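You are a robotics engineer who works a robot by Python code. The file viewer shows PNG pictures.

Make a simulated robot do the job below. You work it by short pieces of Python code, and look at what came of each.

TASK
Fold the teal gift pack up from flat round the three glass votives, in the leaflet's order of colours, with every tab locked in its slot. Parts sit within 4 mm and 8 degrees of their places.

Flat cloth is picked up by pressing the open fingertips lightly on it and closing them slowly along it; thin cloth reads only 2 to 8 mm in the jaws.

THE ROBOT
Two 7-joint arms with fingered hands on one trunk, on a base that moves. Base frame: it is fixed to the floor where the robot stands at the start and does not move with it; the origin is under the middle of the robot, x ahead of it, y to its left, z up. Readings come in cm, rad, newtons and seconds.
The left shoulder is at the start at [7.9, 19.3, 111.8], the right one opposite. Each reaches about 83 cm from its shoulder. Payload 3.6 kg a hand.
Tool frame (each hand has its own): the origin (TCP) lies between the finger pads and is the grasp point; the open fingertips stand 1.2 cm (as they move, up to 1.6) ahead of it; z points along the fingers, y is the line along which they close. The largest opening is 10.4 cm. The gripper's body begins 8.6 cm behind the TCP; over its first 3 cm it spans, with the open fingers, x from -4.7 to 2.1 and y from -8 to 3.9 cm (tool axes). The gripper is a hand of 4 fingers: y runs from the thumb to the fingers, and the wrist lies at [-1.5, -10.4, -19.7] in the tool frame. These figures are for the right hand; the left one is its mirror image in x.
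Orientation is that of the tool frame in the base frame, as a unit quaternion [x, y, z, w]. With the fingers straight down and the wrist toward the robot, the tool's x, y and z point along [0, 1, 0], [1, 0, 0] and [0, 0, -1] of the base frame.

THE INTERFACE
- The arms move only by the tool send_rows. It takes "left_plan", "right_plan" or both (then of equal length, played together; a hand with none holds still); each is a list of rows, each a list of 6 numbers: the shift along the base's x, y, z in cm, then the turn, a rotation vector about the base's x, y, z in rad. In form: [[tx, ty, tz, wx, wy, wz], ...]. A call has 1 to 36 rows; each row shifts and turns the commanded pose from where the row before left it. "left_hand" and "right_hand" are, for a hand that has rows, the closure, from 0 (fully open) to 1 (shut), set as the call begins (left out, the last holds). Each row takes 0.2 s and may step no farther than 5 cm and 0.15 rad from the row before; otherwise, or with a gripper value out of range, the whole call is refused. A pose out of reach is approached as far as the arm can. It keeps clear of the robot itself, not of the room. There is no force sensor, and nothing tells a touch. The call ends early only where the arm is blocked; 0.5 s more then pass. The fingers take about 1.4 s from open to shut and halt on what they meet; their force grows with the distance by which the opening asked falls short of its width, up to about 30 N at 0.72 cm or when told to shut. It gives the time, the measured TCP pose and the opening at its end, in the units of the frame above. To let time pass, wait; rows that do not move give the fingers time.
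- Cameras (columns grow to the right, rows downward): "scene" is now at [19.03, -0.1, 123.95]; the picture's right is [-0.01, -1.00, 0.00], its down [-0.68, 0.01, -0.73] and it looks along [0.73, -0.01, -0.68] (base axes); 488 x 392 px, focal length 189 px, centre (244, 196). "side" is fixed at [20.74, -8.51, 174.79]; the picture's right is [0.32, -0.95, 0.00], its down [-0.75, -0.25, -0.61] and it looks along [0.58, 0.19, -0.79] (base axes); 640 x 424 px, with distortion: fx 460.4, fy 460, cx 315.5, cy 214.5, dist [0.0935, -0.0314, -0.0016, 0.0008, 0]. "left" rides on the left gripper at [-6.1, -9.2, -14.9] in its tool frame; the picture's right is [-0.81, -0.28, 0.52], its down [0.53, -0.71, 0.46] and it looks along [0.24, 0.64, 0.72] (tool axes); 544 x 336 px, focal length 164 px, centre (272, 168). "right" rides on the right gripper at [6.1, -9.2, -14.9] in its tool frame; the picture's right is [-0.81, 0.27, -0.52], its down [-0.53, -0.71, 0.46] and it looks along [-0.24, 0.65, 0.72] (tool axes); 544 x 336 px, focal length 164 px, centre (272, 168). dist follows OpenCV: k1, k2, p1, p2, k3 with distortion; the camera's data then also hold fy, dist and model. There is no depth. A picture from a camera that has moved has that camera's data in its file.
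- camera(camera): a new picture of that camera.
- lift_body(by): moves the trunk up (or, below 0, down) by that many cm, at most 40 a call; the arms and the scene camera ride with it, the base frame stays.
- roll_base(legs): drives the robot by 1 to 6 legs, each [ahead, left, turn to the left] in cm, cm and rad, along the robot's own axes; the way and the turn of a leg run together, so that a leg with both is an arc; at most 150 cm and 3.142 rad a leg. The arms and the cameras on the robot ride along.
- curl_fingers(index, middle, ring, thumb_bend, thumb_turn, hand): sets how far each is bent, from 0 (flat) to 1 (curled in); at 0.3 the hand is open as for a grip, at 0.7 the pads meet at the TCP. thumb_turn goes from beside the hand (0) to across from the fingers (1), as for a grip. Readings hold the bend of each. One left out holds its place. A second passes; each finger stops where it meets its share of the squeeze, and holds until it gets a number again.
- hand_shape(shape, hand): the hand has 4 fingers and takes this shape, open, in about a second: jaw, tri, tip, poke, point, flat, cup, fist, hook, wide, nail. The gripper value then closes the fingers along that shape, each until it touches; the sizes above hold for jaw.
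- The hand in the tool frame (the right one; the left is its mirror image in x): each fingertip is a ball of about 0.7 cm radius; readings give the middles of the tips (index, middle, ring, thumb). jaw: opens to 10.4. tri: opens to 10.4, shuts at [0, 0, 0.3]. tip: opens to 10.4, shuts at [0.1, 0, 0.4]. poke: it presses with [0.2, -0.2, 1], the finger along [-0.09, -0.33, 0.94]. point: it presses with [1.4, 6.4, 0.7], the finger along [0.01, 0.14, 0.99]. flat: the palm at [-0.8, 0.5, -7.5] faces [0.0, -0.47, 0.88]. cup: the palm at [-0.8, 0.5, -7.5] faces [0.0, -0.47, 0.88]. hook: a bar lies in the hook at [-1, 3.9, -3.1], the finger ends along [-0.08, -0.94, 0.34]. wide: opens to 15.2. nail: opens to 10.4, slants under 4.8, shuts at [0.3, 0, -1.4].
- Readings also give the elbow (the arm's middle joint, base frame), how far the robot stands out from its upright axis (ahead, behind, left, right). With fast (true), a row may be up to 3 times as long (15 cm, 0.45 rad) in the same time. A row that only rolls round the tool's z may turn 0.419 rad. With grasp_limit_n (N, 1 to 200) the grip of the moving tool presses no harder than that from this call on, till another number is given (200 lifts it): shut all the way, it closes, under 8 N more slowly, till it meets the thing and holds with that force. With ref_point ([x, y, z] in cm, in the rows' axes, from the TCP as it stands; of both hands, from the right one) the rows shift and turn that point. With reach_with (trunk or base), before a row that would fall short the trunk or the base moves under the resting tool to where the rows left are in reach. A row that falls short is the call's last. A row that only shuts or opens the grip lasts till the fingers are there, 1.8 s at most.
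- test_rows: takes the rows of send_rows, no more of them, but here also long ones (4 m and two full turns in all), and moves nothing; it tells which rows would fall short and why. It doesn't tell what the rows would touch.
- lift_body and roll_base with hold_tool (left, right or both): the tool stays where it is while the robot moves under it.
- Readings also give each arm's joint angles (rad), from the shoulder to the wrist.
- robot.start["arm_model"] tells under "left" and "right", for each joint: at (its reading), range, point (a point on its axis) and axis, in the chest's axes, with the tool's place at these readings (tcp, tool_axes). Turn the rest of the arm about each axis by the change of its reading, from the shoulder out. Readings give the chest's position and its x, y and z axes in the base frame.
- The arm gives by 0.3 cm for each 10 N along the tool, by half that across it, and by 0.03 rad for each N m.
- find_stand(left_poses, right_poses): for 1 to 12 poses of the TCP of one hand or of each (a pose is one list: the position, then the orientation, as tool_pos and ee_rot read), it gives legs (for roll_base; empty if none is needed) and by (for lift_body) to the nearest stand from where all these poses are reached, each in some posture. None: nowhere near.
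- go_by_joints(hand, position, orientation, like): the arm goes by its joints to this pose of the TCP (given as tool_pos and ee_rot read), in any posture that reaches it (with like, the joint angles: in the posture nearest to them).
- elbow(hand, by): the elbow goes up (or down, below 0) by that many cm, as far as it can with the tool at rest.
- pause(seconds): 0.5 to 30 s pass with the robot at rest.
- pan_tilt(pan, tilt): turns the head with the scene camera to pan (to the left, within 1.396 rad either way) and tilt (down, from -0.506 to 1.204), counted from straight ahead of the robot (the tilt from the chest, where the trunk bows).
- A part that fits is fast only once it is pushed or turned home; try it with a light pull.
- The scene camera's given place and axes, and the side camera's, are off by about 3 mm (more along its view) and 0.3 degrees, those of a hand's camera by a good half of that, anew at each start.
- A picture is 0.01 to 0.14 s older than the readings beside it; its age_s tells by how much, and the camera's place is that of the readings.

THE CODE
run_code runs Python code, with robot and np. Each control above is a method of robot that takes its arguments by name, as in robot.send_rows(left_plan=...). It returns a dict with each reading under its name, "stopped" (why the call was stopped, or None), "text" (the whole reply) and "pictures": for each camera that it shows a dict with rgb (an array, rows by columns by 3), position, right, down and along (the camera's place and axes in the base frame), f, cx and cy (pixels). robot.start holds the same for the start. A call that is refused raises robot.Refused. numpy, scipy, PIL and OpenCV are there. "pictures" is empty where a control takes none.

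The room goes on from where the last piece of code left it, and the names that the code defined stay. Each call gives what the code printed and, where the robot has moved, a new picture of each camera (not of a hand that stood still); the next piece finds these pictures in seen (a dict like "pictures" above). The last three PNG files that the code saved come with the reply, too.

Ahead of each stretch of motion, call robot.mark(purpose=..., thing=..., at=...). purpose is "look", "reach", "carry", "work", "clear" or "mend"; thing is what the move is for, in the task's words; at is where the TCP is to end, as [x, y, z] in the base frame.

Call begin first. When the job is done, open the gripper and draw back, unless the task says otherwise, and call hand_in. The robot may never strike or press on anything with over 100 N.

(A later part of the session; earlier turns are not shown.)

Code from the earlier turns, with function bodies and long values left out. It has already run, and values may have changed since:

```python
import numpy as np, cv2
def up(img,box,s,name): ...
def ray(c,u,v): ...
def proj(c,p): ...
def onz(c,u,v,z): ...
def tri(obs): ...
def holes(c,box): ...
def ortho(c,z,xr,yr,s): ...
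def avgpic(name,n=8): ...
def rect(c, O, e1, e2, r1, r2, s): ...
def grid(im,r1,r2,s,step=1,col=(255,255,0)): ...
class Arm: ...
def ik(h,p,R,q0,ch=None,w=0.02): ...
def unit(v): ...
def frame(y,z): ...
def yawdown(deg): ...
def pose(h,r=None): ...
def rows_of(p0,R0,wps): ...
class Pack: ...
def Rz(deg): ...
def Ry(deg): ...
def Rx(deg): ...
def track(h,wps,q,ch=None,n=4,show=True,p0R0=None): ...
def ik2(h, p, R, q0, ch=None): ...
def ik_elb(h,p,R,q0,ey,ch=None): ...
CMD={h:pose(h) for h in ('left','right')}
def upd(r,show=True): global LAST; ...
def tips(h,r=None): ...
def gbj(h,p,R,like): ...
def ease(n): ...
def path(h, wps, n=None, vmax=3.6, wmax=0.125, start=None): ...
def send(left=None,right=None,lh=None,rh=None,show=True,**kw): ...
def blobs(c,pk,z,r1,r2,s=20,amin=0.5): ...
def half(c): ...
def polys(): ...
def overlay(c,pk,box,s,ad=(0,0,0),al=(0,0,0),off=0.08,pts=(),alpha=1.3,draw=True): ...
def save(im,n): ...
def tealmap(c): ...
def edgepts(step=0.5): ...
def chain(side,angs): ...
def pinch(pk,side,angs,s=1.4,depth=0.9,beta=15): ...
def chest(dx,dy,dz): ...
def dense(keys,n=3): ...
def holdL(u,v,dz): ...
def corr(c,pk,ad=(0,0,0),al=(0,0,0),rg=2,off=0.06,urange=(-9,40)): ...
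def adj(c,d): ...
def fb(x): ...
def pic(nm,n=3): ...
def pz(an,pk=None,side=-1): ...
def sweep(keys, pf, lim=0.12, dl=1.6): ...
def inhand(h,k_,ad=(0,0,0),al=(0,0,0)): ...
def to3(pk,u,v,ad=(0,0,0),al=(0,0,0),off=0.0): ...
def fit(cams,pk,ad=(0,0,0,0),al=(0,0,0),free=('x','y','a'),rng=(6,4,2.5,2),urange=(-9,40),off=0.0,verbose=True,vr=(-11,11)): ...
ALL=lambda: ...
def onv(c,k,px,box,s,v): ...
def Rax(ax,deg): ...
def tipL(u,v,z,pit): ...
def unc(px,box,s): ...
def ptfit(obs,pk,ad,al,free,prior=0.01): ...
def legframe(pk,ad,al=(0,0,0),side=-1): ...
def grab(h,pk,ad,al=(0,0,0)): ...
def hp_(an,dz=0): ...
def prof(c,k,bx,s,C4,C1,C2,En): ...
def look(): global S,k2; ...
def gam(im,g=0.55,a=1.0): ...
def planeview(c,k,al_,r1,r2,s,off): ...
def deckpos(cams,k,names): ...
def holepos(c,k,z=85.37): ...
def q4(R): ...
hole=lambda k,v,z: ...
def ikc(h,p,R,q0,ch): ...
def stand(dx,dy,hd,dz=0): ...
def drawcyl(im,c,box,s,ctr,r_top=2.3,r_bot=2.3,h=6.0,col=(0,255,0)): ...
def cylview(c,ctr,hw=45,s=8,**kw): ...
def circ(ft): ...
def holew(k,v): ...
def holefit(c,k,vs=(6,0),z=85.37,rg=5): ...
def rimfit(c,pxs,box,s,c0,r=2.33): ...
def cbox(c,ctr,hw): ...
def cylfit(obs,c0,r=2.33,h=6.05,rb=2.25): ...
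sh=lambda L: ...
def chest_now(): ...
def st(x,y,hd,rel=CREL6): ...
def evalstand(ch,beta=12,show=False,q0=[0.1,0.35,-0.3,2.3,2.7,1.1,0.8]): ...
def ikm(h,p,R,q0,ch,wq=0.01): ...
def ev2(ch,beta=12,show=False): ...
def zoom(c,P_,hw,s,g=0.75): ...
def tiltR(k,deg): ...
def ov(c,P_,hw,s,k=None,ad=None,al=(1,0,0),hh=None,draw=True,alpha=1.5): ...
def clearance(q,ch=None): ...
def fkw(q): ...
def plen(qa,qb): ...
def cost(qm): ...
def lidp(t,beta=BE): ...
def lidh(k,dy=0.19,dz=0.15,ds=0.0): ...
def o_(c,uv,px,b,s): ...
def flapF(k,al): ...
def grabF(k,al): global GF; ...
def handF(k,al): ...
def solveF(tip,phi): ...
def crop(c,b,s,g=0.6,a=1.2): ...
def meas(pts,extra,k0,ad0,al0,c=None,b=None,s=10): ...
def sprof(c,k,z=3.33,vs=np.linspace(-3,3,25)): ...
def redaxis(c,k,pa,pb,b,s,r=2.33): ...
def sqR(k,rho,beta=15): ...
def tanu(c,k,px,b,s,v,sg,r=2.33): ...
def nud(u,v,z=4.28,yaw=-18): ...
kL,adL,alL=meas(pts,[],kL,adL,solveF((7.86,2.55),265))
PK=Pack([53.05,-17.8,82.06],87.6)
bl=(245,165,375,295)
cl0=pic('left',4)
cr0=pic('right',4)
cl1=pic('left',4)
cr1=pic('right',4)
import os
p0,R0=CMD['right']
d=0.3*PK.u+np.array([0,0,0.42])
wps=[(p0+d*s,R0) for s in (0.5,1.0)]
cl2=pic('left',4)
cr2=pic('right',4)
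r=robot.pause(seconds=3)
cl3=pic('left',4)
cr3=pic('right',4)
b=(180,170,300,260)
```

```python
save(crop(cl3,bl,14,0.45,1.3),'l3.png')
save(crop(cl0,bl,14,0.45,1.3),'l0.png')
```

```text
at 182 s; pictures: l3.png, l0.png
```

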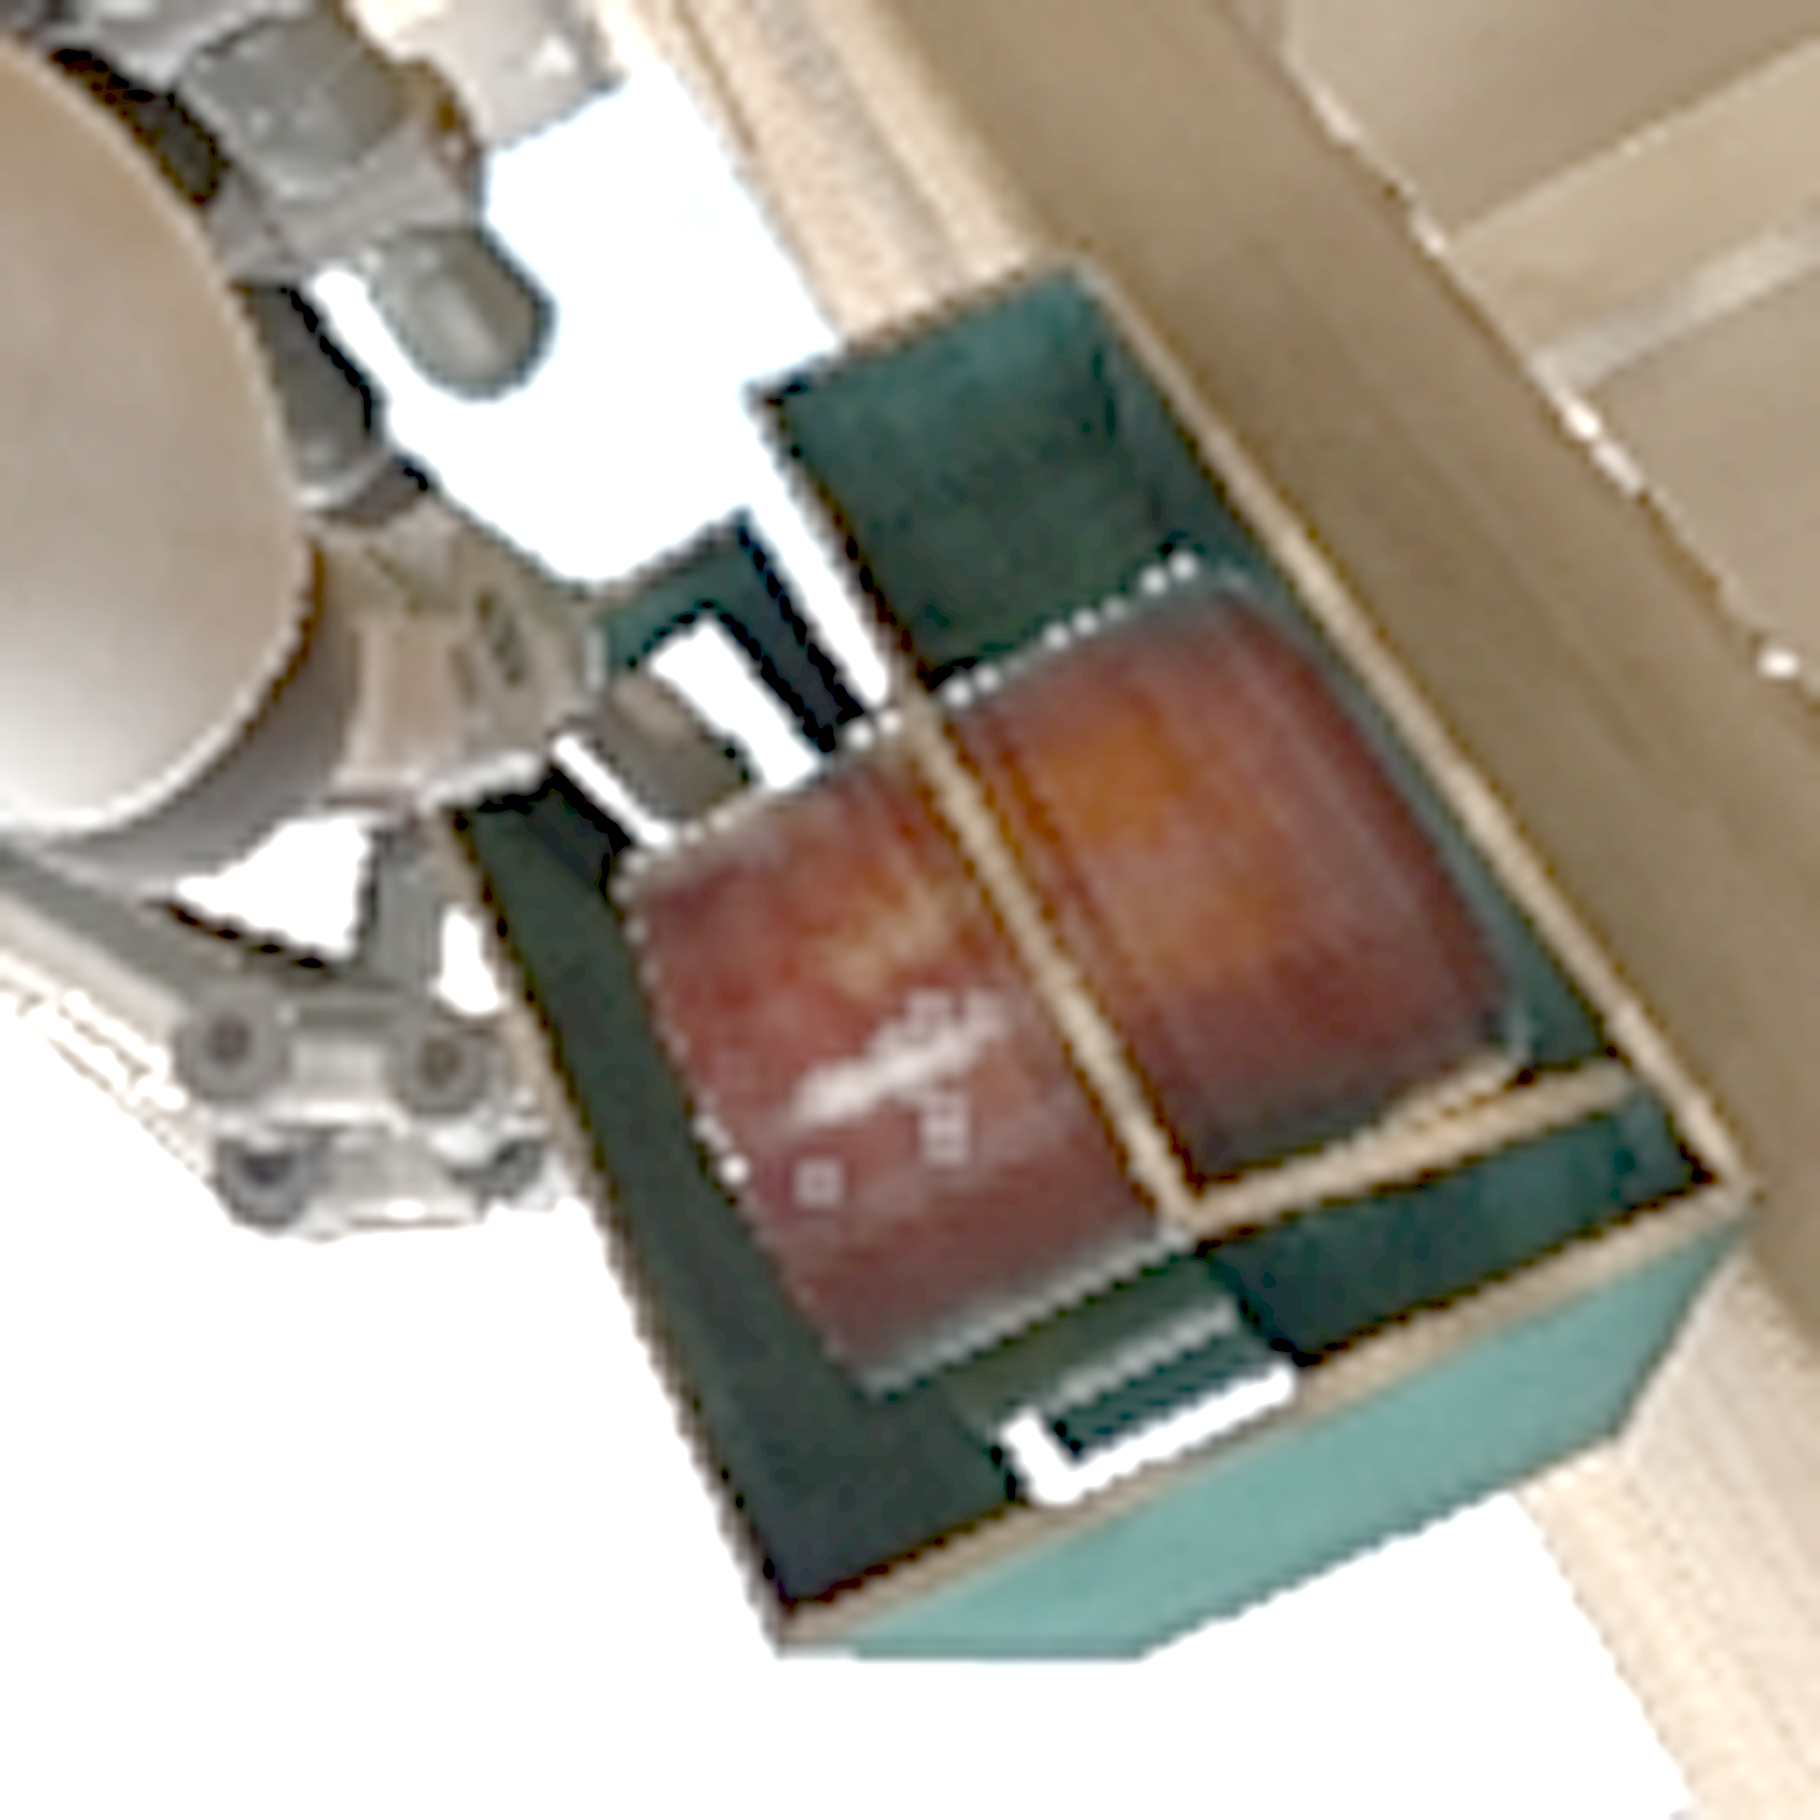

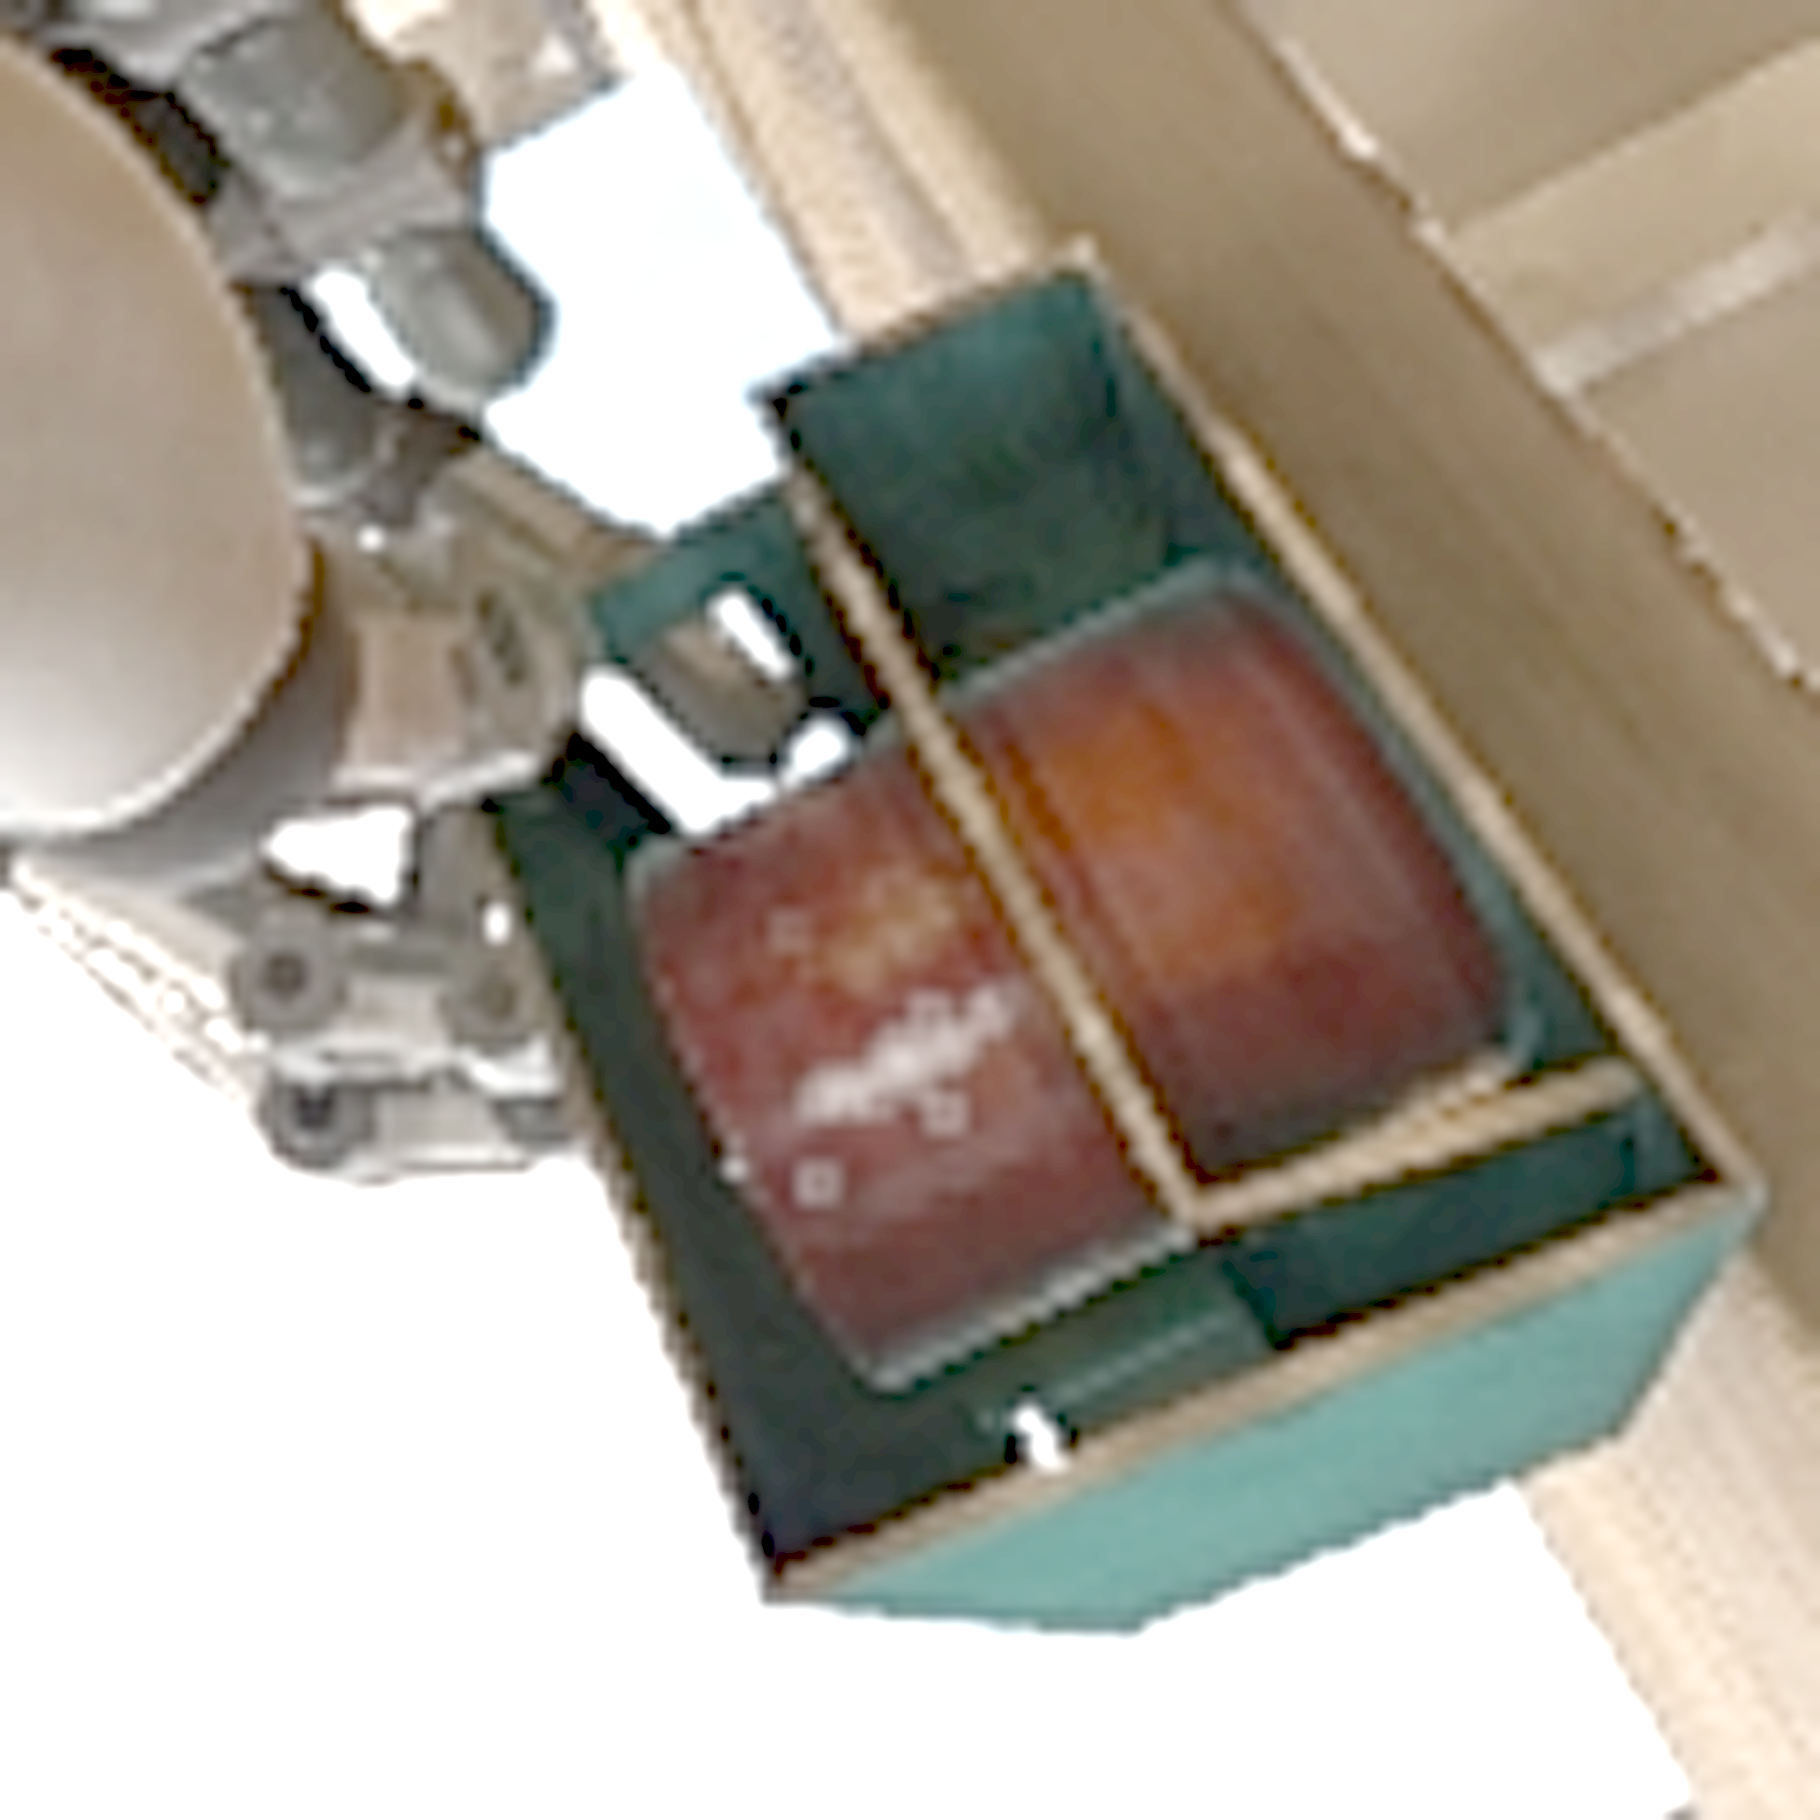

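```python
p3={'C1':(1076,256),'C2':(756,392),'C3':(1186,1220),'leg':(1628,1080),'C4':(1738,1196),'C5':(782,1640),'C6':(430,808),'E6':(746,512),'C4f':(1618,1436),'C5f':(1140,1660)}
p0_={'C1':(1082,254),'C2':(760,392),'C3':(1194,1218),'leg':(1632,1076),'C4':(1746,1192),'C5':(770,1588),'C6':(476,778),'E6':(788,484),'C4f':(1620,1436),'C5f':(1132,1634)}
def meas2(pts,c,k0,ad0,al0,s=14,drop=()):
    UV={'C1':(7.4,9.8),'C2':(4.15,9.8),'C3':(-3.07,9.8),'C4':(15.5,9.8),'C5':(22.5,9.8),'C6':(29.7,9.8),'E6':(33.35,9.8),'C5f':(22.5,-9.8),'C4f':(15.5,-9.8),'leg':(-6.1,9.8)}
    obs=[o_(c,UV[k],px,bl,s) for k,px in pts.items() if k not in drop]
    k,ad,al=ptfit(obs,k0,ad0,al0,('x','y','z','a','d1','d2','d3','l1','l2','l3'))
    for n,px in pts.items(): print(n,onv(c,k,px,bl,s,UV[n][1]).round(2),end='; ')
    print('\nphi',sum(al))
    return k,ad,al
k3,ad3,al3=meas2(p3,cl3,kL,adL,alL,drop=('C6',))
k0_,ad0_,al0_=meas2(p0_,cl0,kL,adL,alL,drop=('C6',))
save(overlay(cl3,k3,bl,12,ad3,al3,0.0,alpha=2),'l3.png')
save(overlay(cl0,k0_,bl,12,ad0_,al0_,0.0,alpha=2),'l0.png')
```

```text
{'x': 53.46, 'y': -17.64, 'z': 82.1, 'a': 87.62, 'd1': 83.57, 'd2': 96.42, 'd3': 81.94, 'l1': 90.79, 'l2': 86.67, 'l3': 89.49} [ 0.6  0.1 -1.   0.5  0.2 -0.2 -0.3  0.1  0.3 -0.5  0.1  0.  -0.   0.   0.2 -0.  -0.5  0.1]
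C1 [7.35 0.05]; C2 [7.04 3.09]; C3 [14.26  3.26]; leg [14.68  0.2 ]; C4 [15.52  0.05]; C5 [15.4   7.01]; C6 [9.05 7.24]; E6 [8.02 3.67]; C4f [15.49  0.03]; C5f [15.42  6.91]; 
phi 266.95870053388956
{'x': 53.47, 'y': -17.64, 'z': 82.04, 'a': 87.64, 'd1': 83.89, 'd2': 96.09, 'd3': 82.51, 'l1': 93.08, 'l2': 87.28, 'l3': 90.39} [ 0.7  0.1 -0.8  0.4  0.2 -0.1 -0.2  0.1  0.2 -0.4  0.1  0.  -0.   0.   0.2 -0.  -0.7  0.2]
C1 [7.35 0.06]; C2 [7.05 3.12]; C3 [14.28  3.25]; leg [14.67  0.21]; C4 [15.52  0.03]; C5 [15.12  7.  ]; C6 [9.02 6.83]; E6 [7.97 3.29]; C4f [15.49  0.02]; C5f [15.15  6.86]; 
phi 270.7469290995994
at 182 s; pictures: l3.png, l0.png
```

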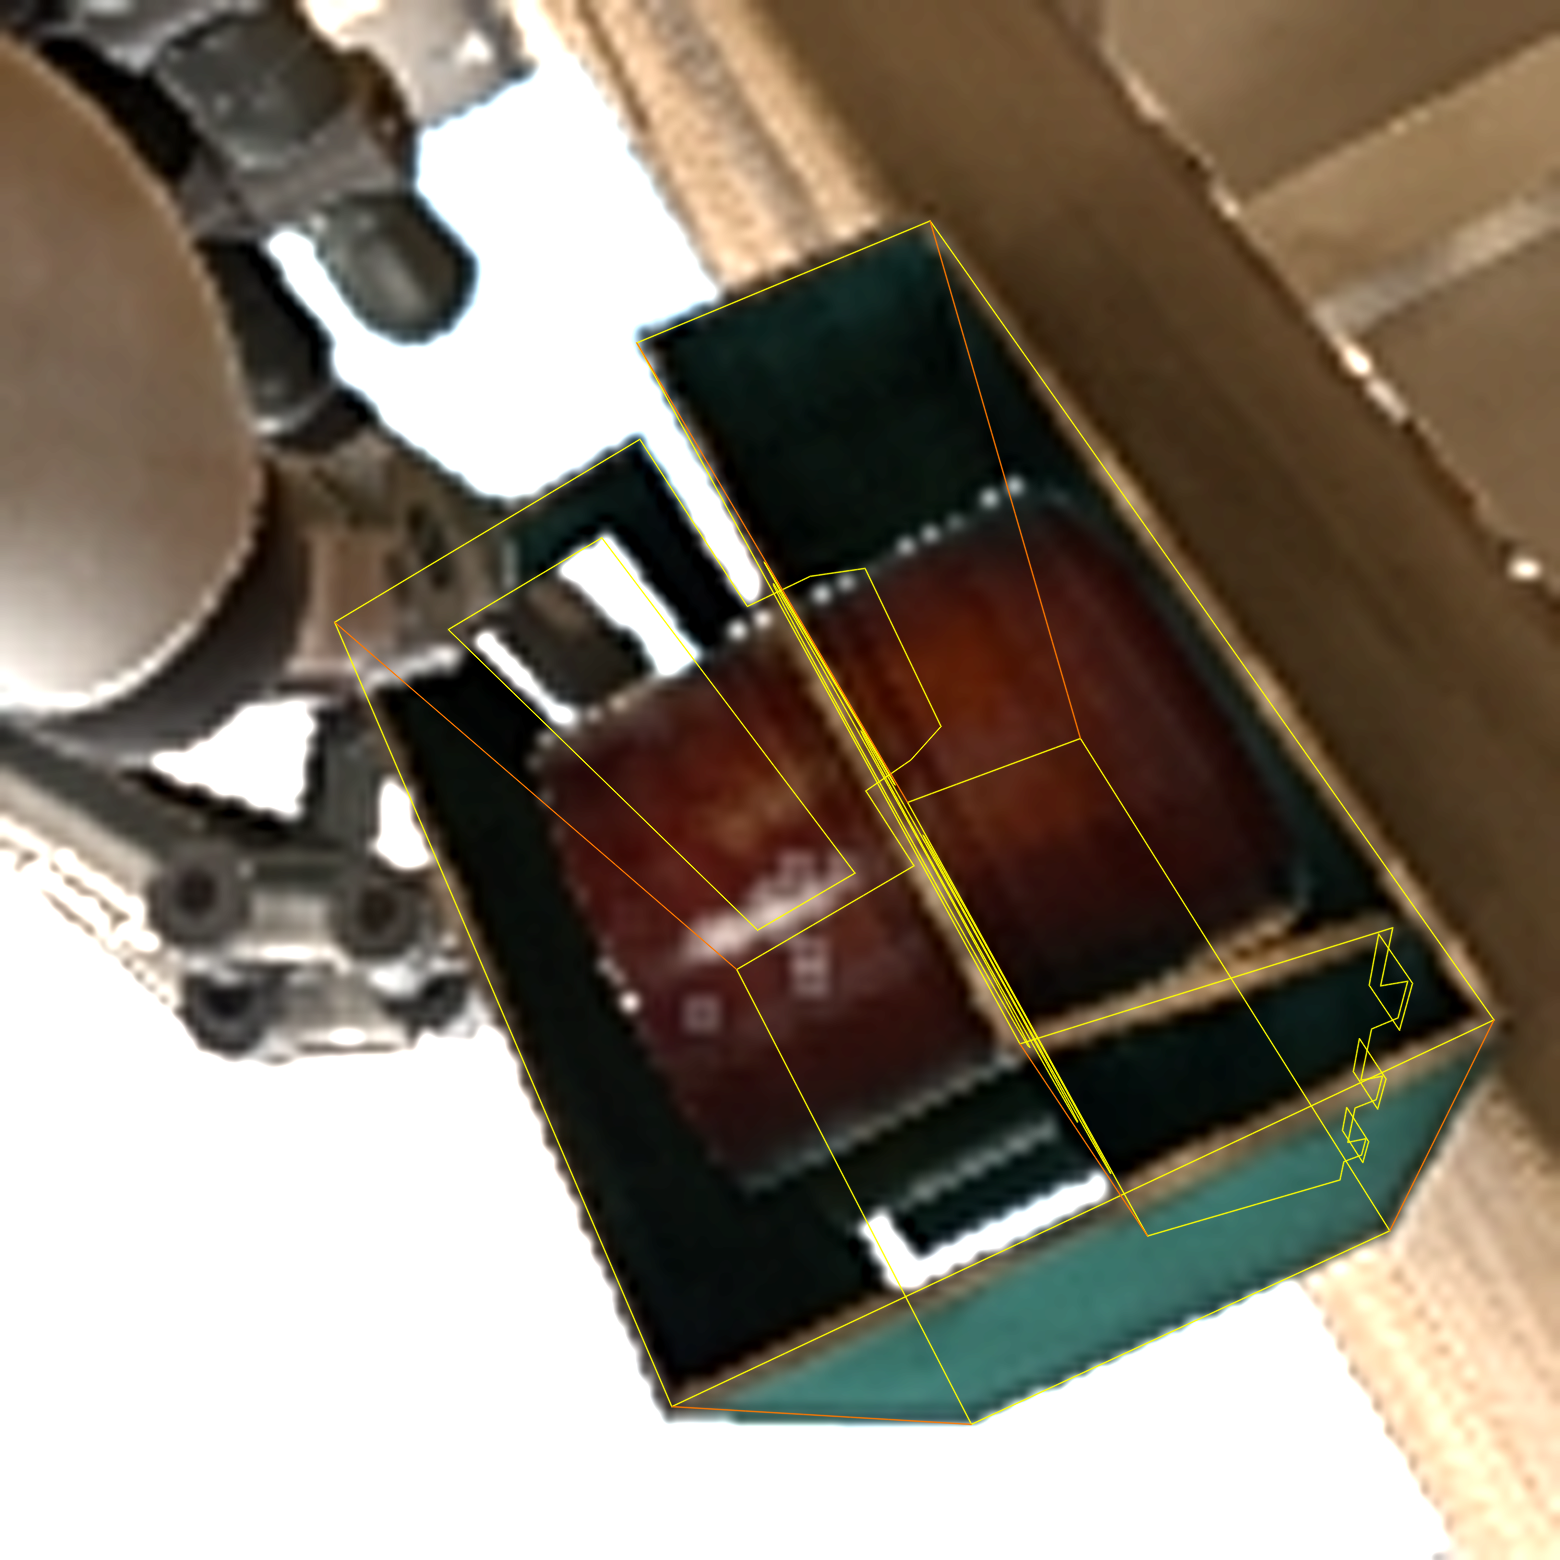

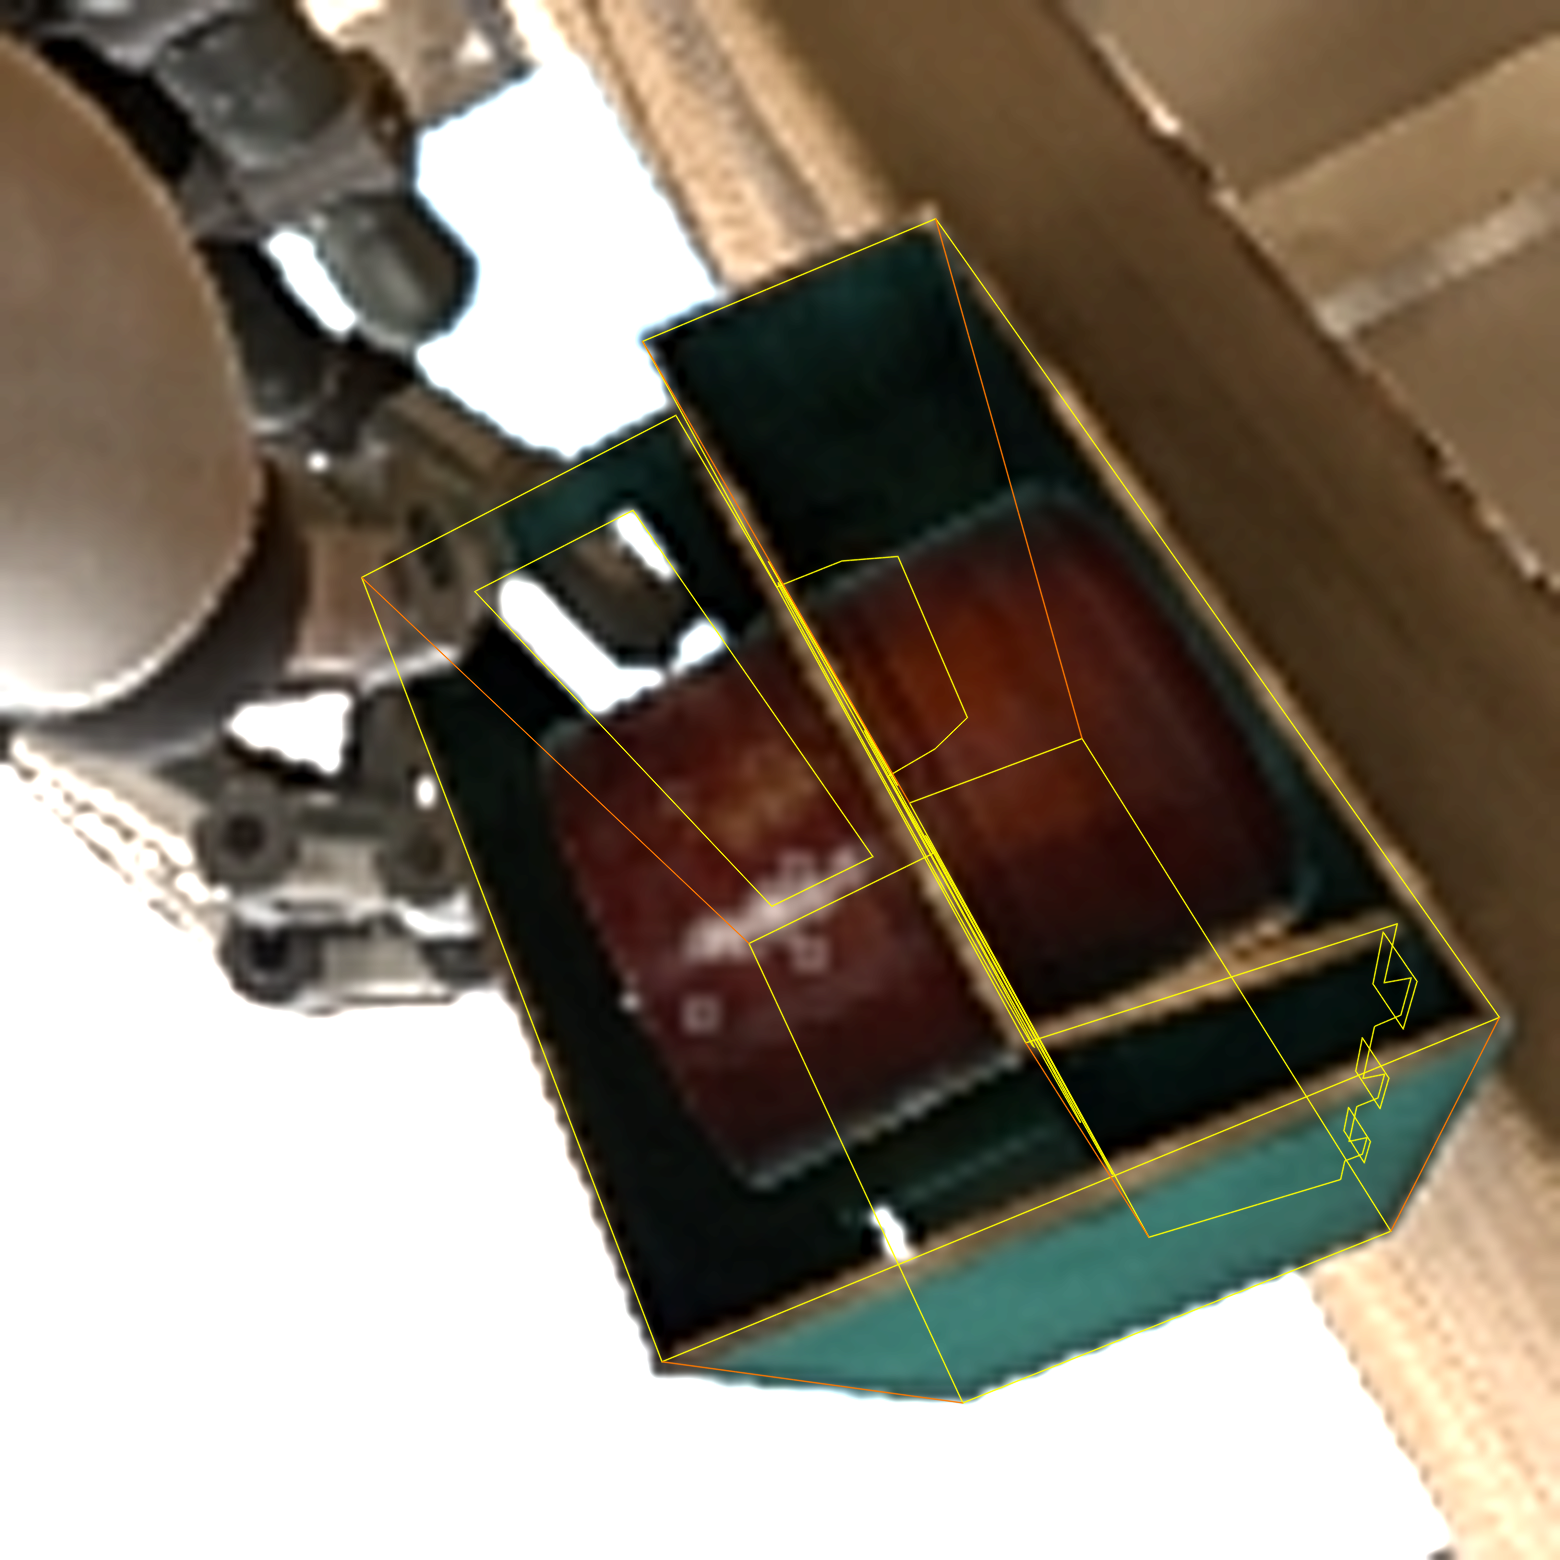

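```python
def gapw(c,k=None):
    k=k or k3
    zs=np.arange(2.9,4.5,0.02);out=[]
    for v in (8.8,8.0,7.2,6.4):
        P_=np.array([k.w(8.05,v,z) for z in zs]);q=proj(half(c),P_).astype(np.float32)
        g=cv2.remap(c['rgb'].astype(np.float32),q[None,:,0],q[None,:,1],cv2.INTER_LINEAR)[0][:,2]
        out.append(np.clip((g-40)/(235-40),0,1).sum()*0.02)
    return round(float(np.mean(out)),3)
print([gapw(c) for c in (cl0,cl1,cl2,cl3)])
LOG=[]
def rec(tag=''):
    c=pic('left',2);p,R=pose('right');e=p-CMD['right'][0];t=[PK.loc(x) for x in tips('right')]
    LOG.append((tag,c));print(tag,'cmdz',round(CMD['right'][0][2],2),'err',e.round(2),'idx',t[0].round(2),'mid',t[1].round(2),'gap',gapw(c))
    return c
p0,R0=CMD['right']
robot.mark(purpose='work',thing='lid tab of the gift pack',at=[float(x) for x in p0+[0,0,-1.0]])
rec('start')
for dz in (0.5,0.66,0.82):
    r=send(right=[(p0+np.array([0,0,-dz]),R0)],show=False);rec(str(dz))
```

```text
[0.09, 0.186, 0.27, 0.28]
start cmdz 89.55 err [0.11 0.2  0.15] idx [8.8  0.74 8.52] mid [ 8.62 -1.05  8.53] gap 0.315
0.5 cmdz 89.05 err [-0.04  0.14  0.13] idx [8.73 0.89 8.  ] mid [ 8.55 -0.9   8.01] gap 0.305
0.66 cmdz 88.89 err [-0.04  0.1   0.26] idx [8.69 0.89 7.97] mid [ 8.51 -0.9   7.98] gap 0.3
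0.82 cmdz 88.73 err [-0.13  0.06  0.2 ] idx [8.65 0.98 7.75] mid [ 8.55 -0.8   7.82] gap 0.183
at 184 s; pictures: scene, right, side
```

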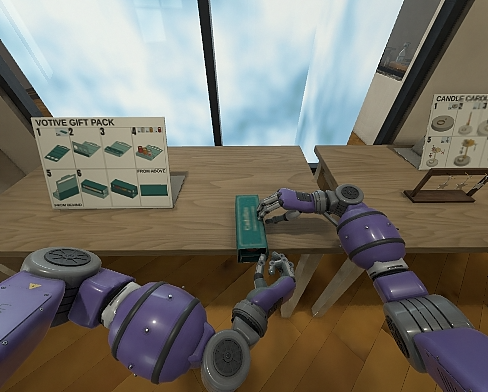

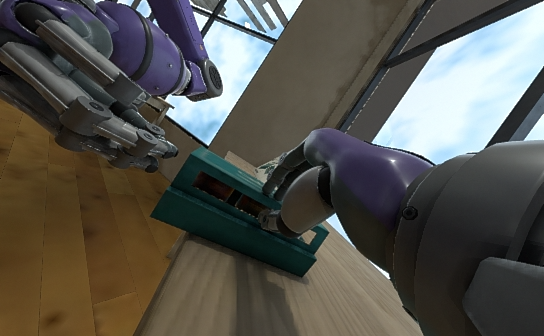

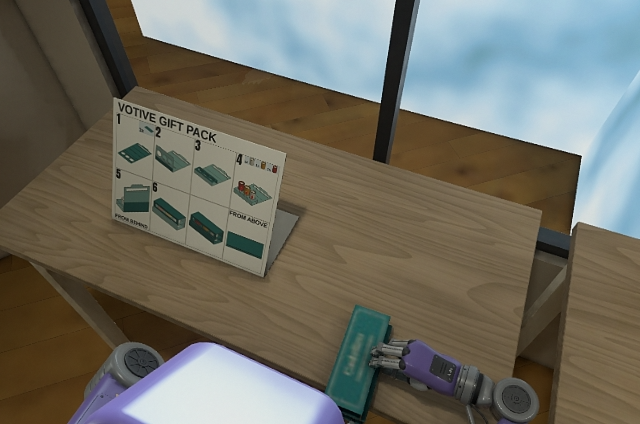

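```python
print('left tips (PK)',[PK.loc(t).round(2) for t in tips('left')])
print('left tips (k3)',[k3.loc(t).round(2) for t in tips('left')])
print('right tips (k3)',[k3.loc(t).round(2) for t in tips('right')])
pl,Rl=CMD['left'];print([ (Rl[:,i]@PK.u,Rl[:,i]@PK.v,Rl[2,i]) for i in range(3)])
c=LOG[-1][1];save(crop(c,(150,60,450,336),6,0.6,1.2),'l.png')
```

```text
left tips (PK) [array([ 6.52, 11.94,  5.06]), array([ 6.34, 11.63,  6.52]), array([ 8.25, 17.09,  9.32]), array([ 9.1 , 11.83,  5.93])]
left tips (k3) [array([ 6.35, 12.34,  5.03]), array([ 6.16, 12.03,  6.49]), array([ 8.08, 17.49,  9.29]), array([ 8.92, 12.23,  5.9 ])]
right tips (k3) [array([8.46, 1.38, 7.72]), array([ 8.37, -0.4 ,  7.79]), array([ 2.34, -1.41, 10.21]), array([6.03, 0.8 , 5.38])]
[(np.float64(-0.0587229810209656), np.float64(-0.17309913238941949), np.float64(0.9831522272090125)), (np.float64(-0.9982382602487647), np.float64(0.0018116503522006273), np.float64(-0.05930508998830301)), (np.float64(0.008484531544561654), np.float64(-0.9849027405226528), np.float64(-0.1729005622762327))]
at 184 s; pictures: l.png
```

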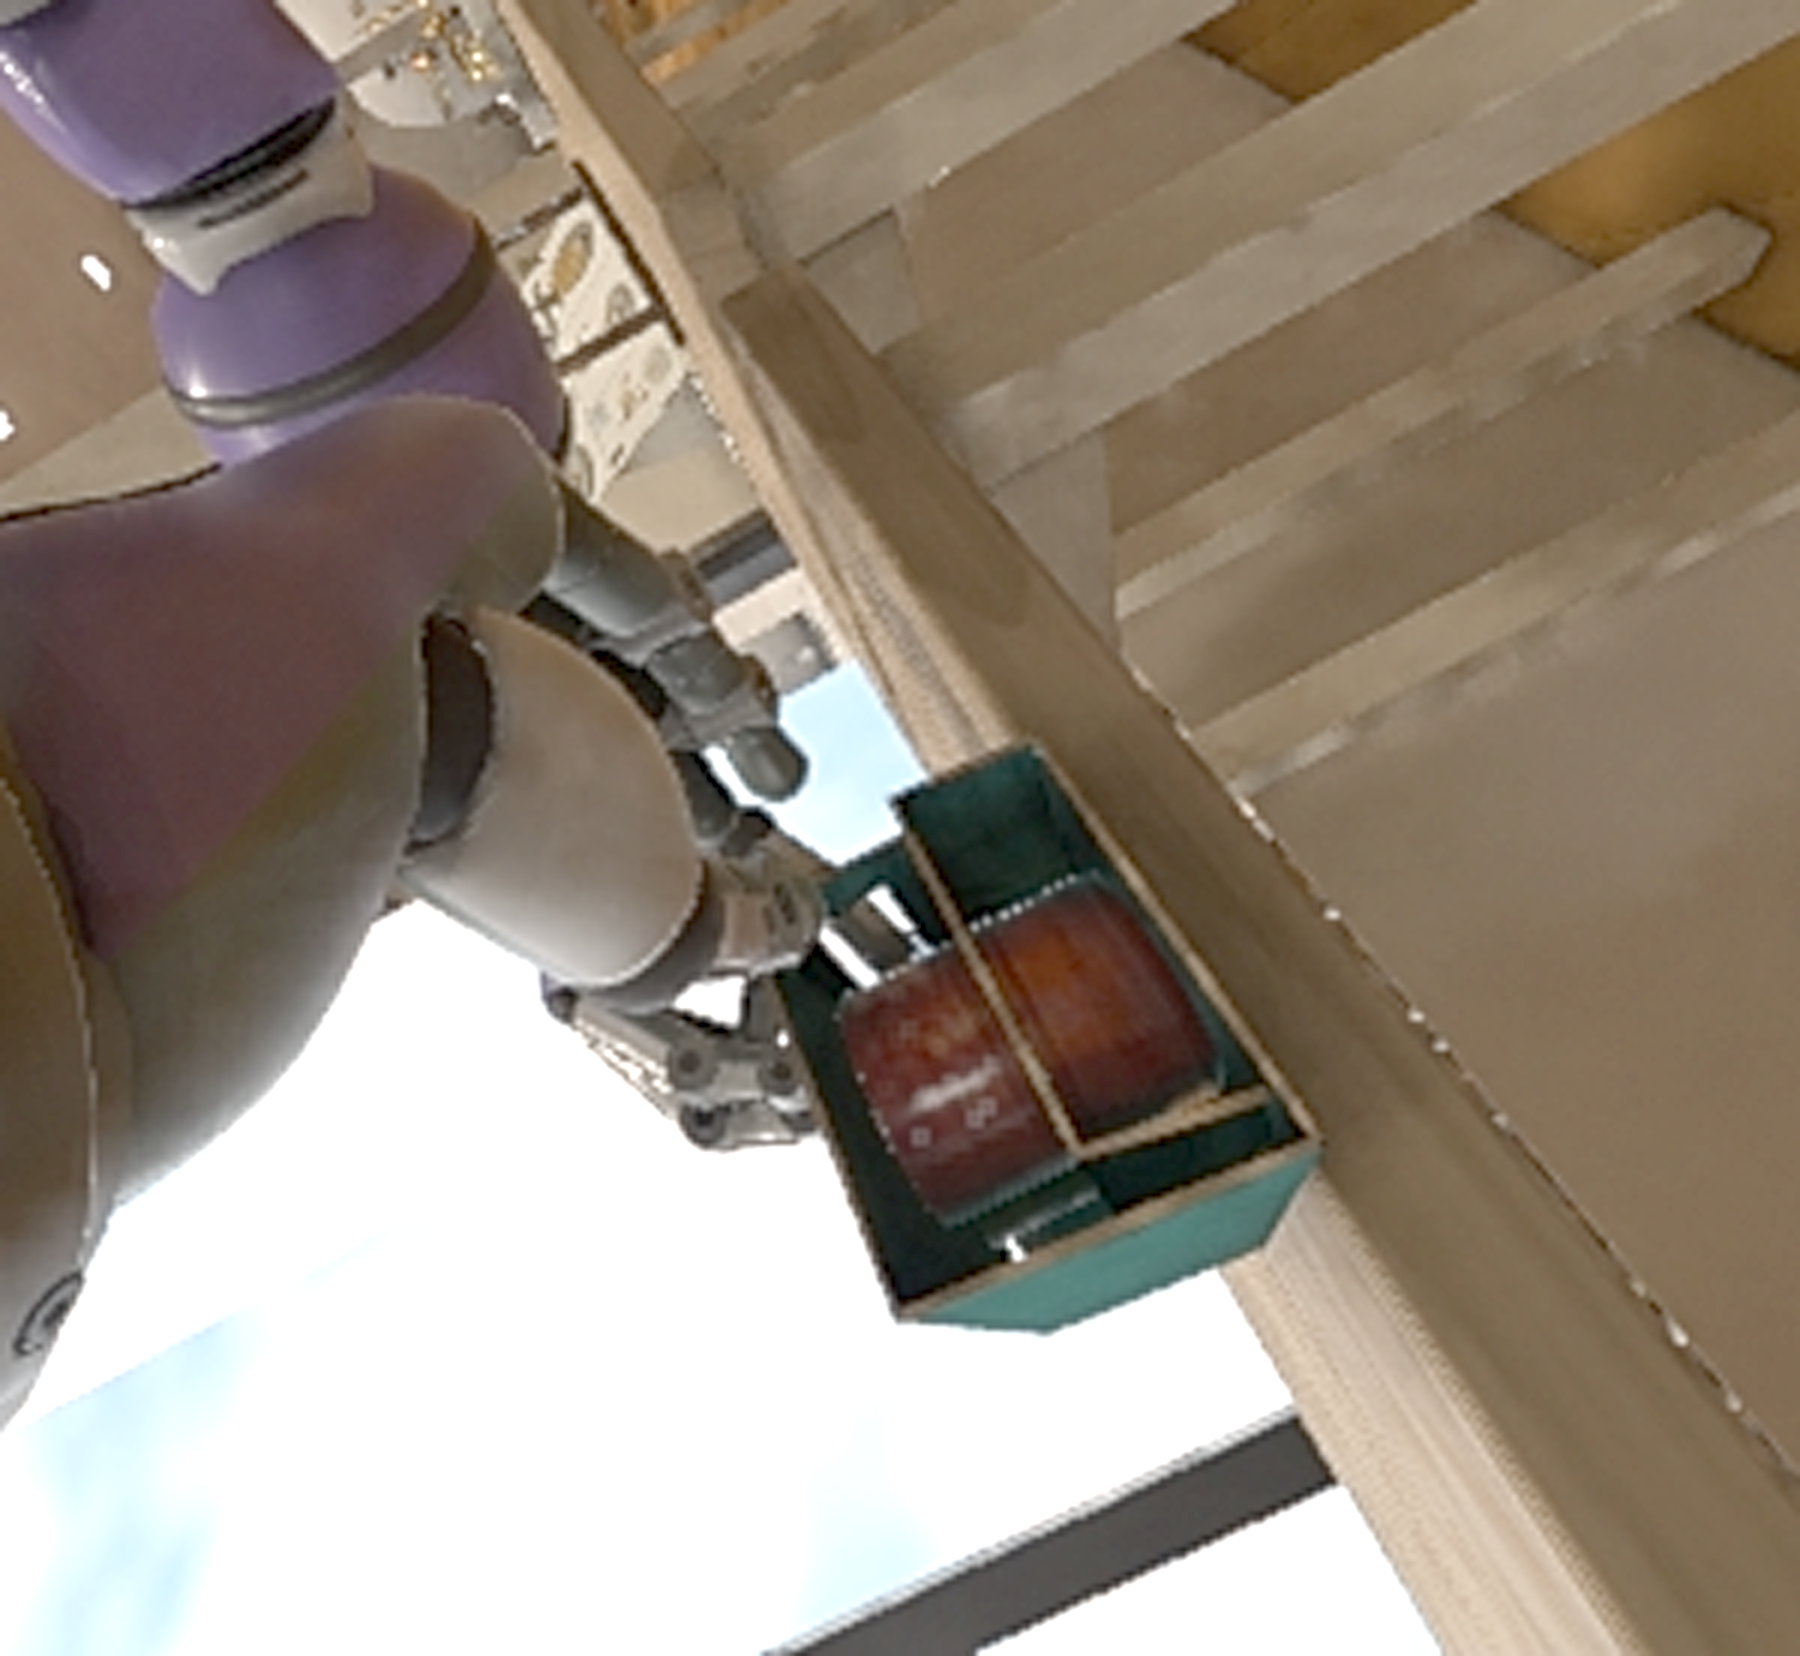

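```python
pl,Rl=CMD['left'];pr,Rr=CMD['right']
pIn=pl+0.35*PK.u-3.1*PK.v
wl=[(pl+0.1*PK.u-0.2*PK.v,Rl),(pl+0.3*PK.u-0.8*PK.v,Rl),(pl+0.35*PK.u-1.8*PK.v,Rl),(pl+0.35*PK.u-2.7*PK.v,Rl),(pIn,Rl)]
wr=[(pr+np.array([0,0,d]),Rr) for d in (0.2,0.5,0.85,1.1,1.15)]
t=robot.test_rows(left_plan=rows_of(*CMD['left'],wl),right_plan=rows_of(*CMD['right'],wr))['text'];print(t[:40])
if t.startswith('every'):
    robot.mark(purpose='reach',thing='lid of the gift pack',at=[float(x) for x in pIn])
    r=send(left=wl,right=wr)
    cl4=pic('left',4);cr4=pic('right',4);cs4=pic('side',4)
    print('left tips (k3)',[k3.loc(t).round(2) for t in tips('left')])
    print('right tips (k3)',[k3.loc(t).round(2) for t in tips('right')])
    print(gapw(cl4))
    save(crop(cl4,(235,150,385,300),11,0.5,1.3),'l.png');save(crop(cr4,(130,120,340,300),8,0.6,1.3),'r.png')
```

```text
every row is in reach
left fingertips at
left [44.36 -9.34 88.12] err [0.22 0.02 0.13] [-0.002  0.     0.   ] w 1.12 q [1.489, 0.457, -1.977, 2.145, 2.468, 1.26, -2.922]
right [ 53.06 -10.63  90.05] err [-0.14  0.04  0.17] [ 0.001  0.001 -0.007] w 1.85 q [1.03, 0.353, -0.246, 1.246, 1.857, -1.442, -1.389]
left tips (k3) [array([6.72, 9.22, 5.18]), array([6.53, 8.91, 6.64]), array([ 8.45, 14.37,  9.44]), array([9.29, 9.11, 6.05])]
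right tips (k3) [array([8.45, 1.38, 8.84]), array([ 8.29, -0.4 ,  8.79]), array([ 2.32, -1.39, 11.34]), array([6.01, 0.82, 6.5 ])]
0.268
at 185 s; pictures: scene, right, left, side, l.png, r.png
```

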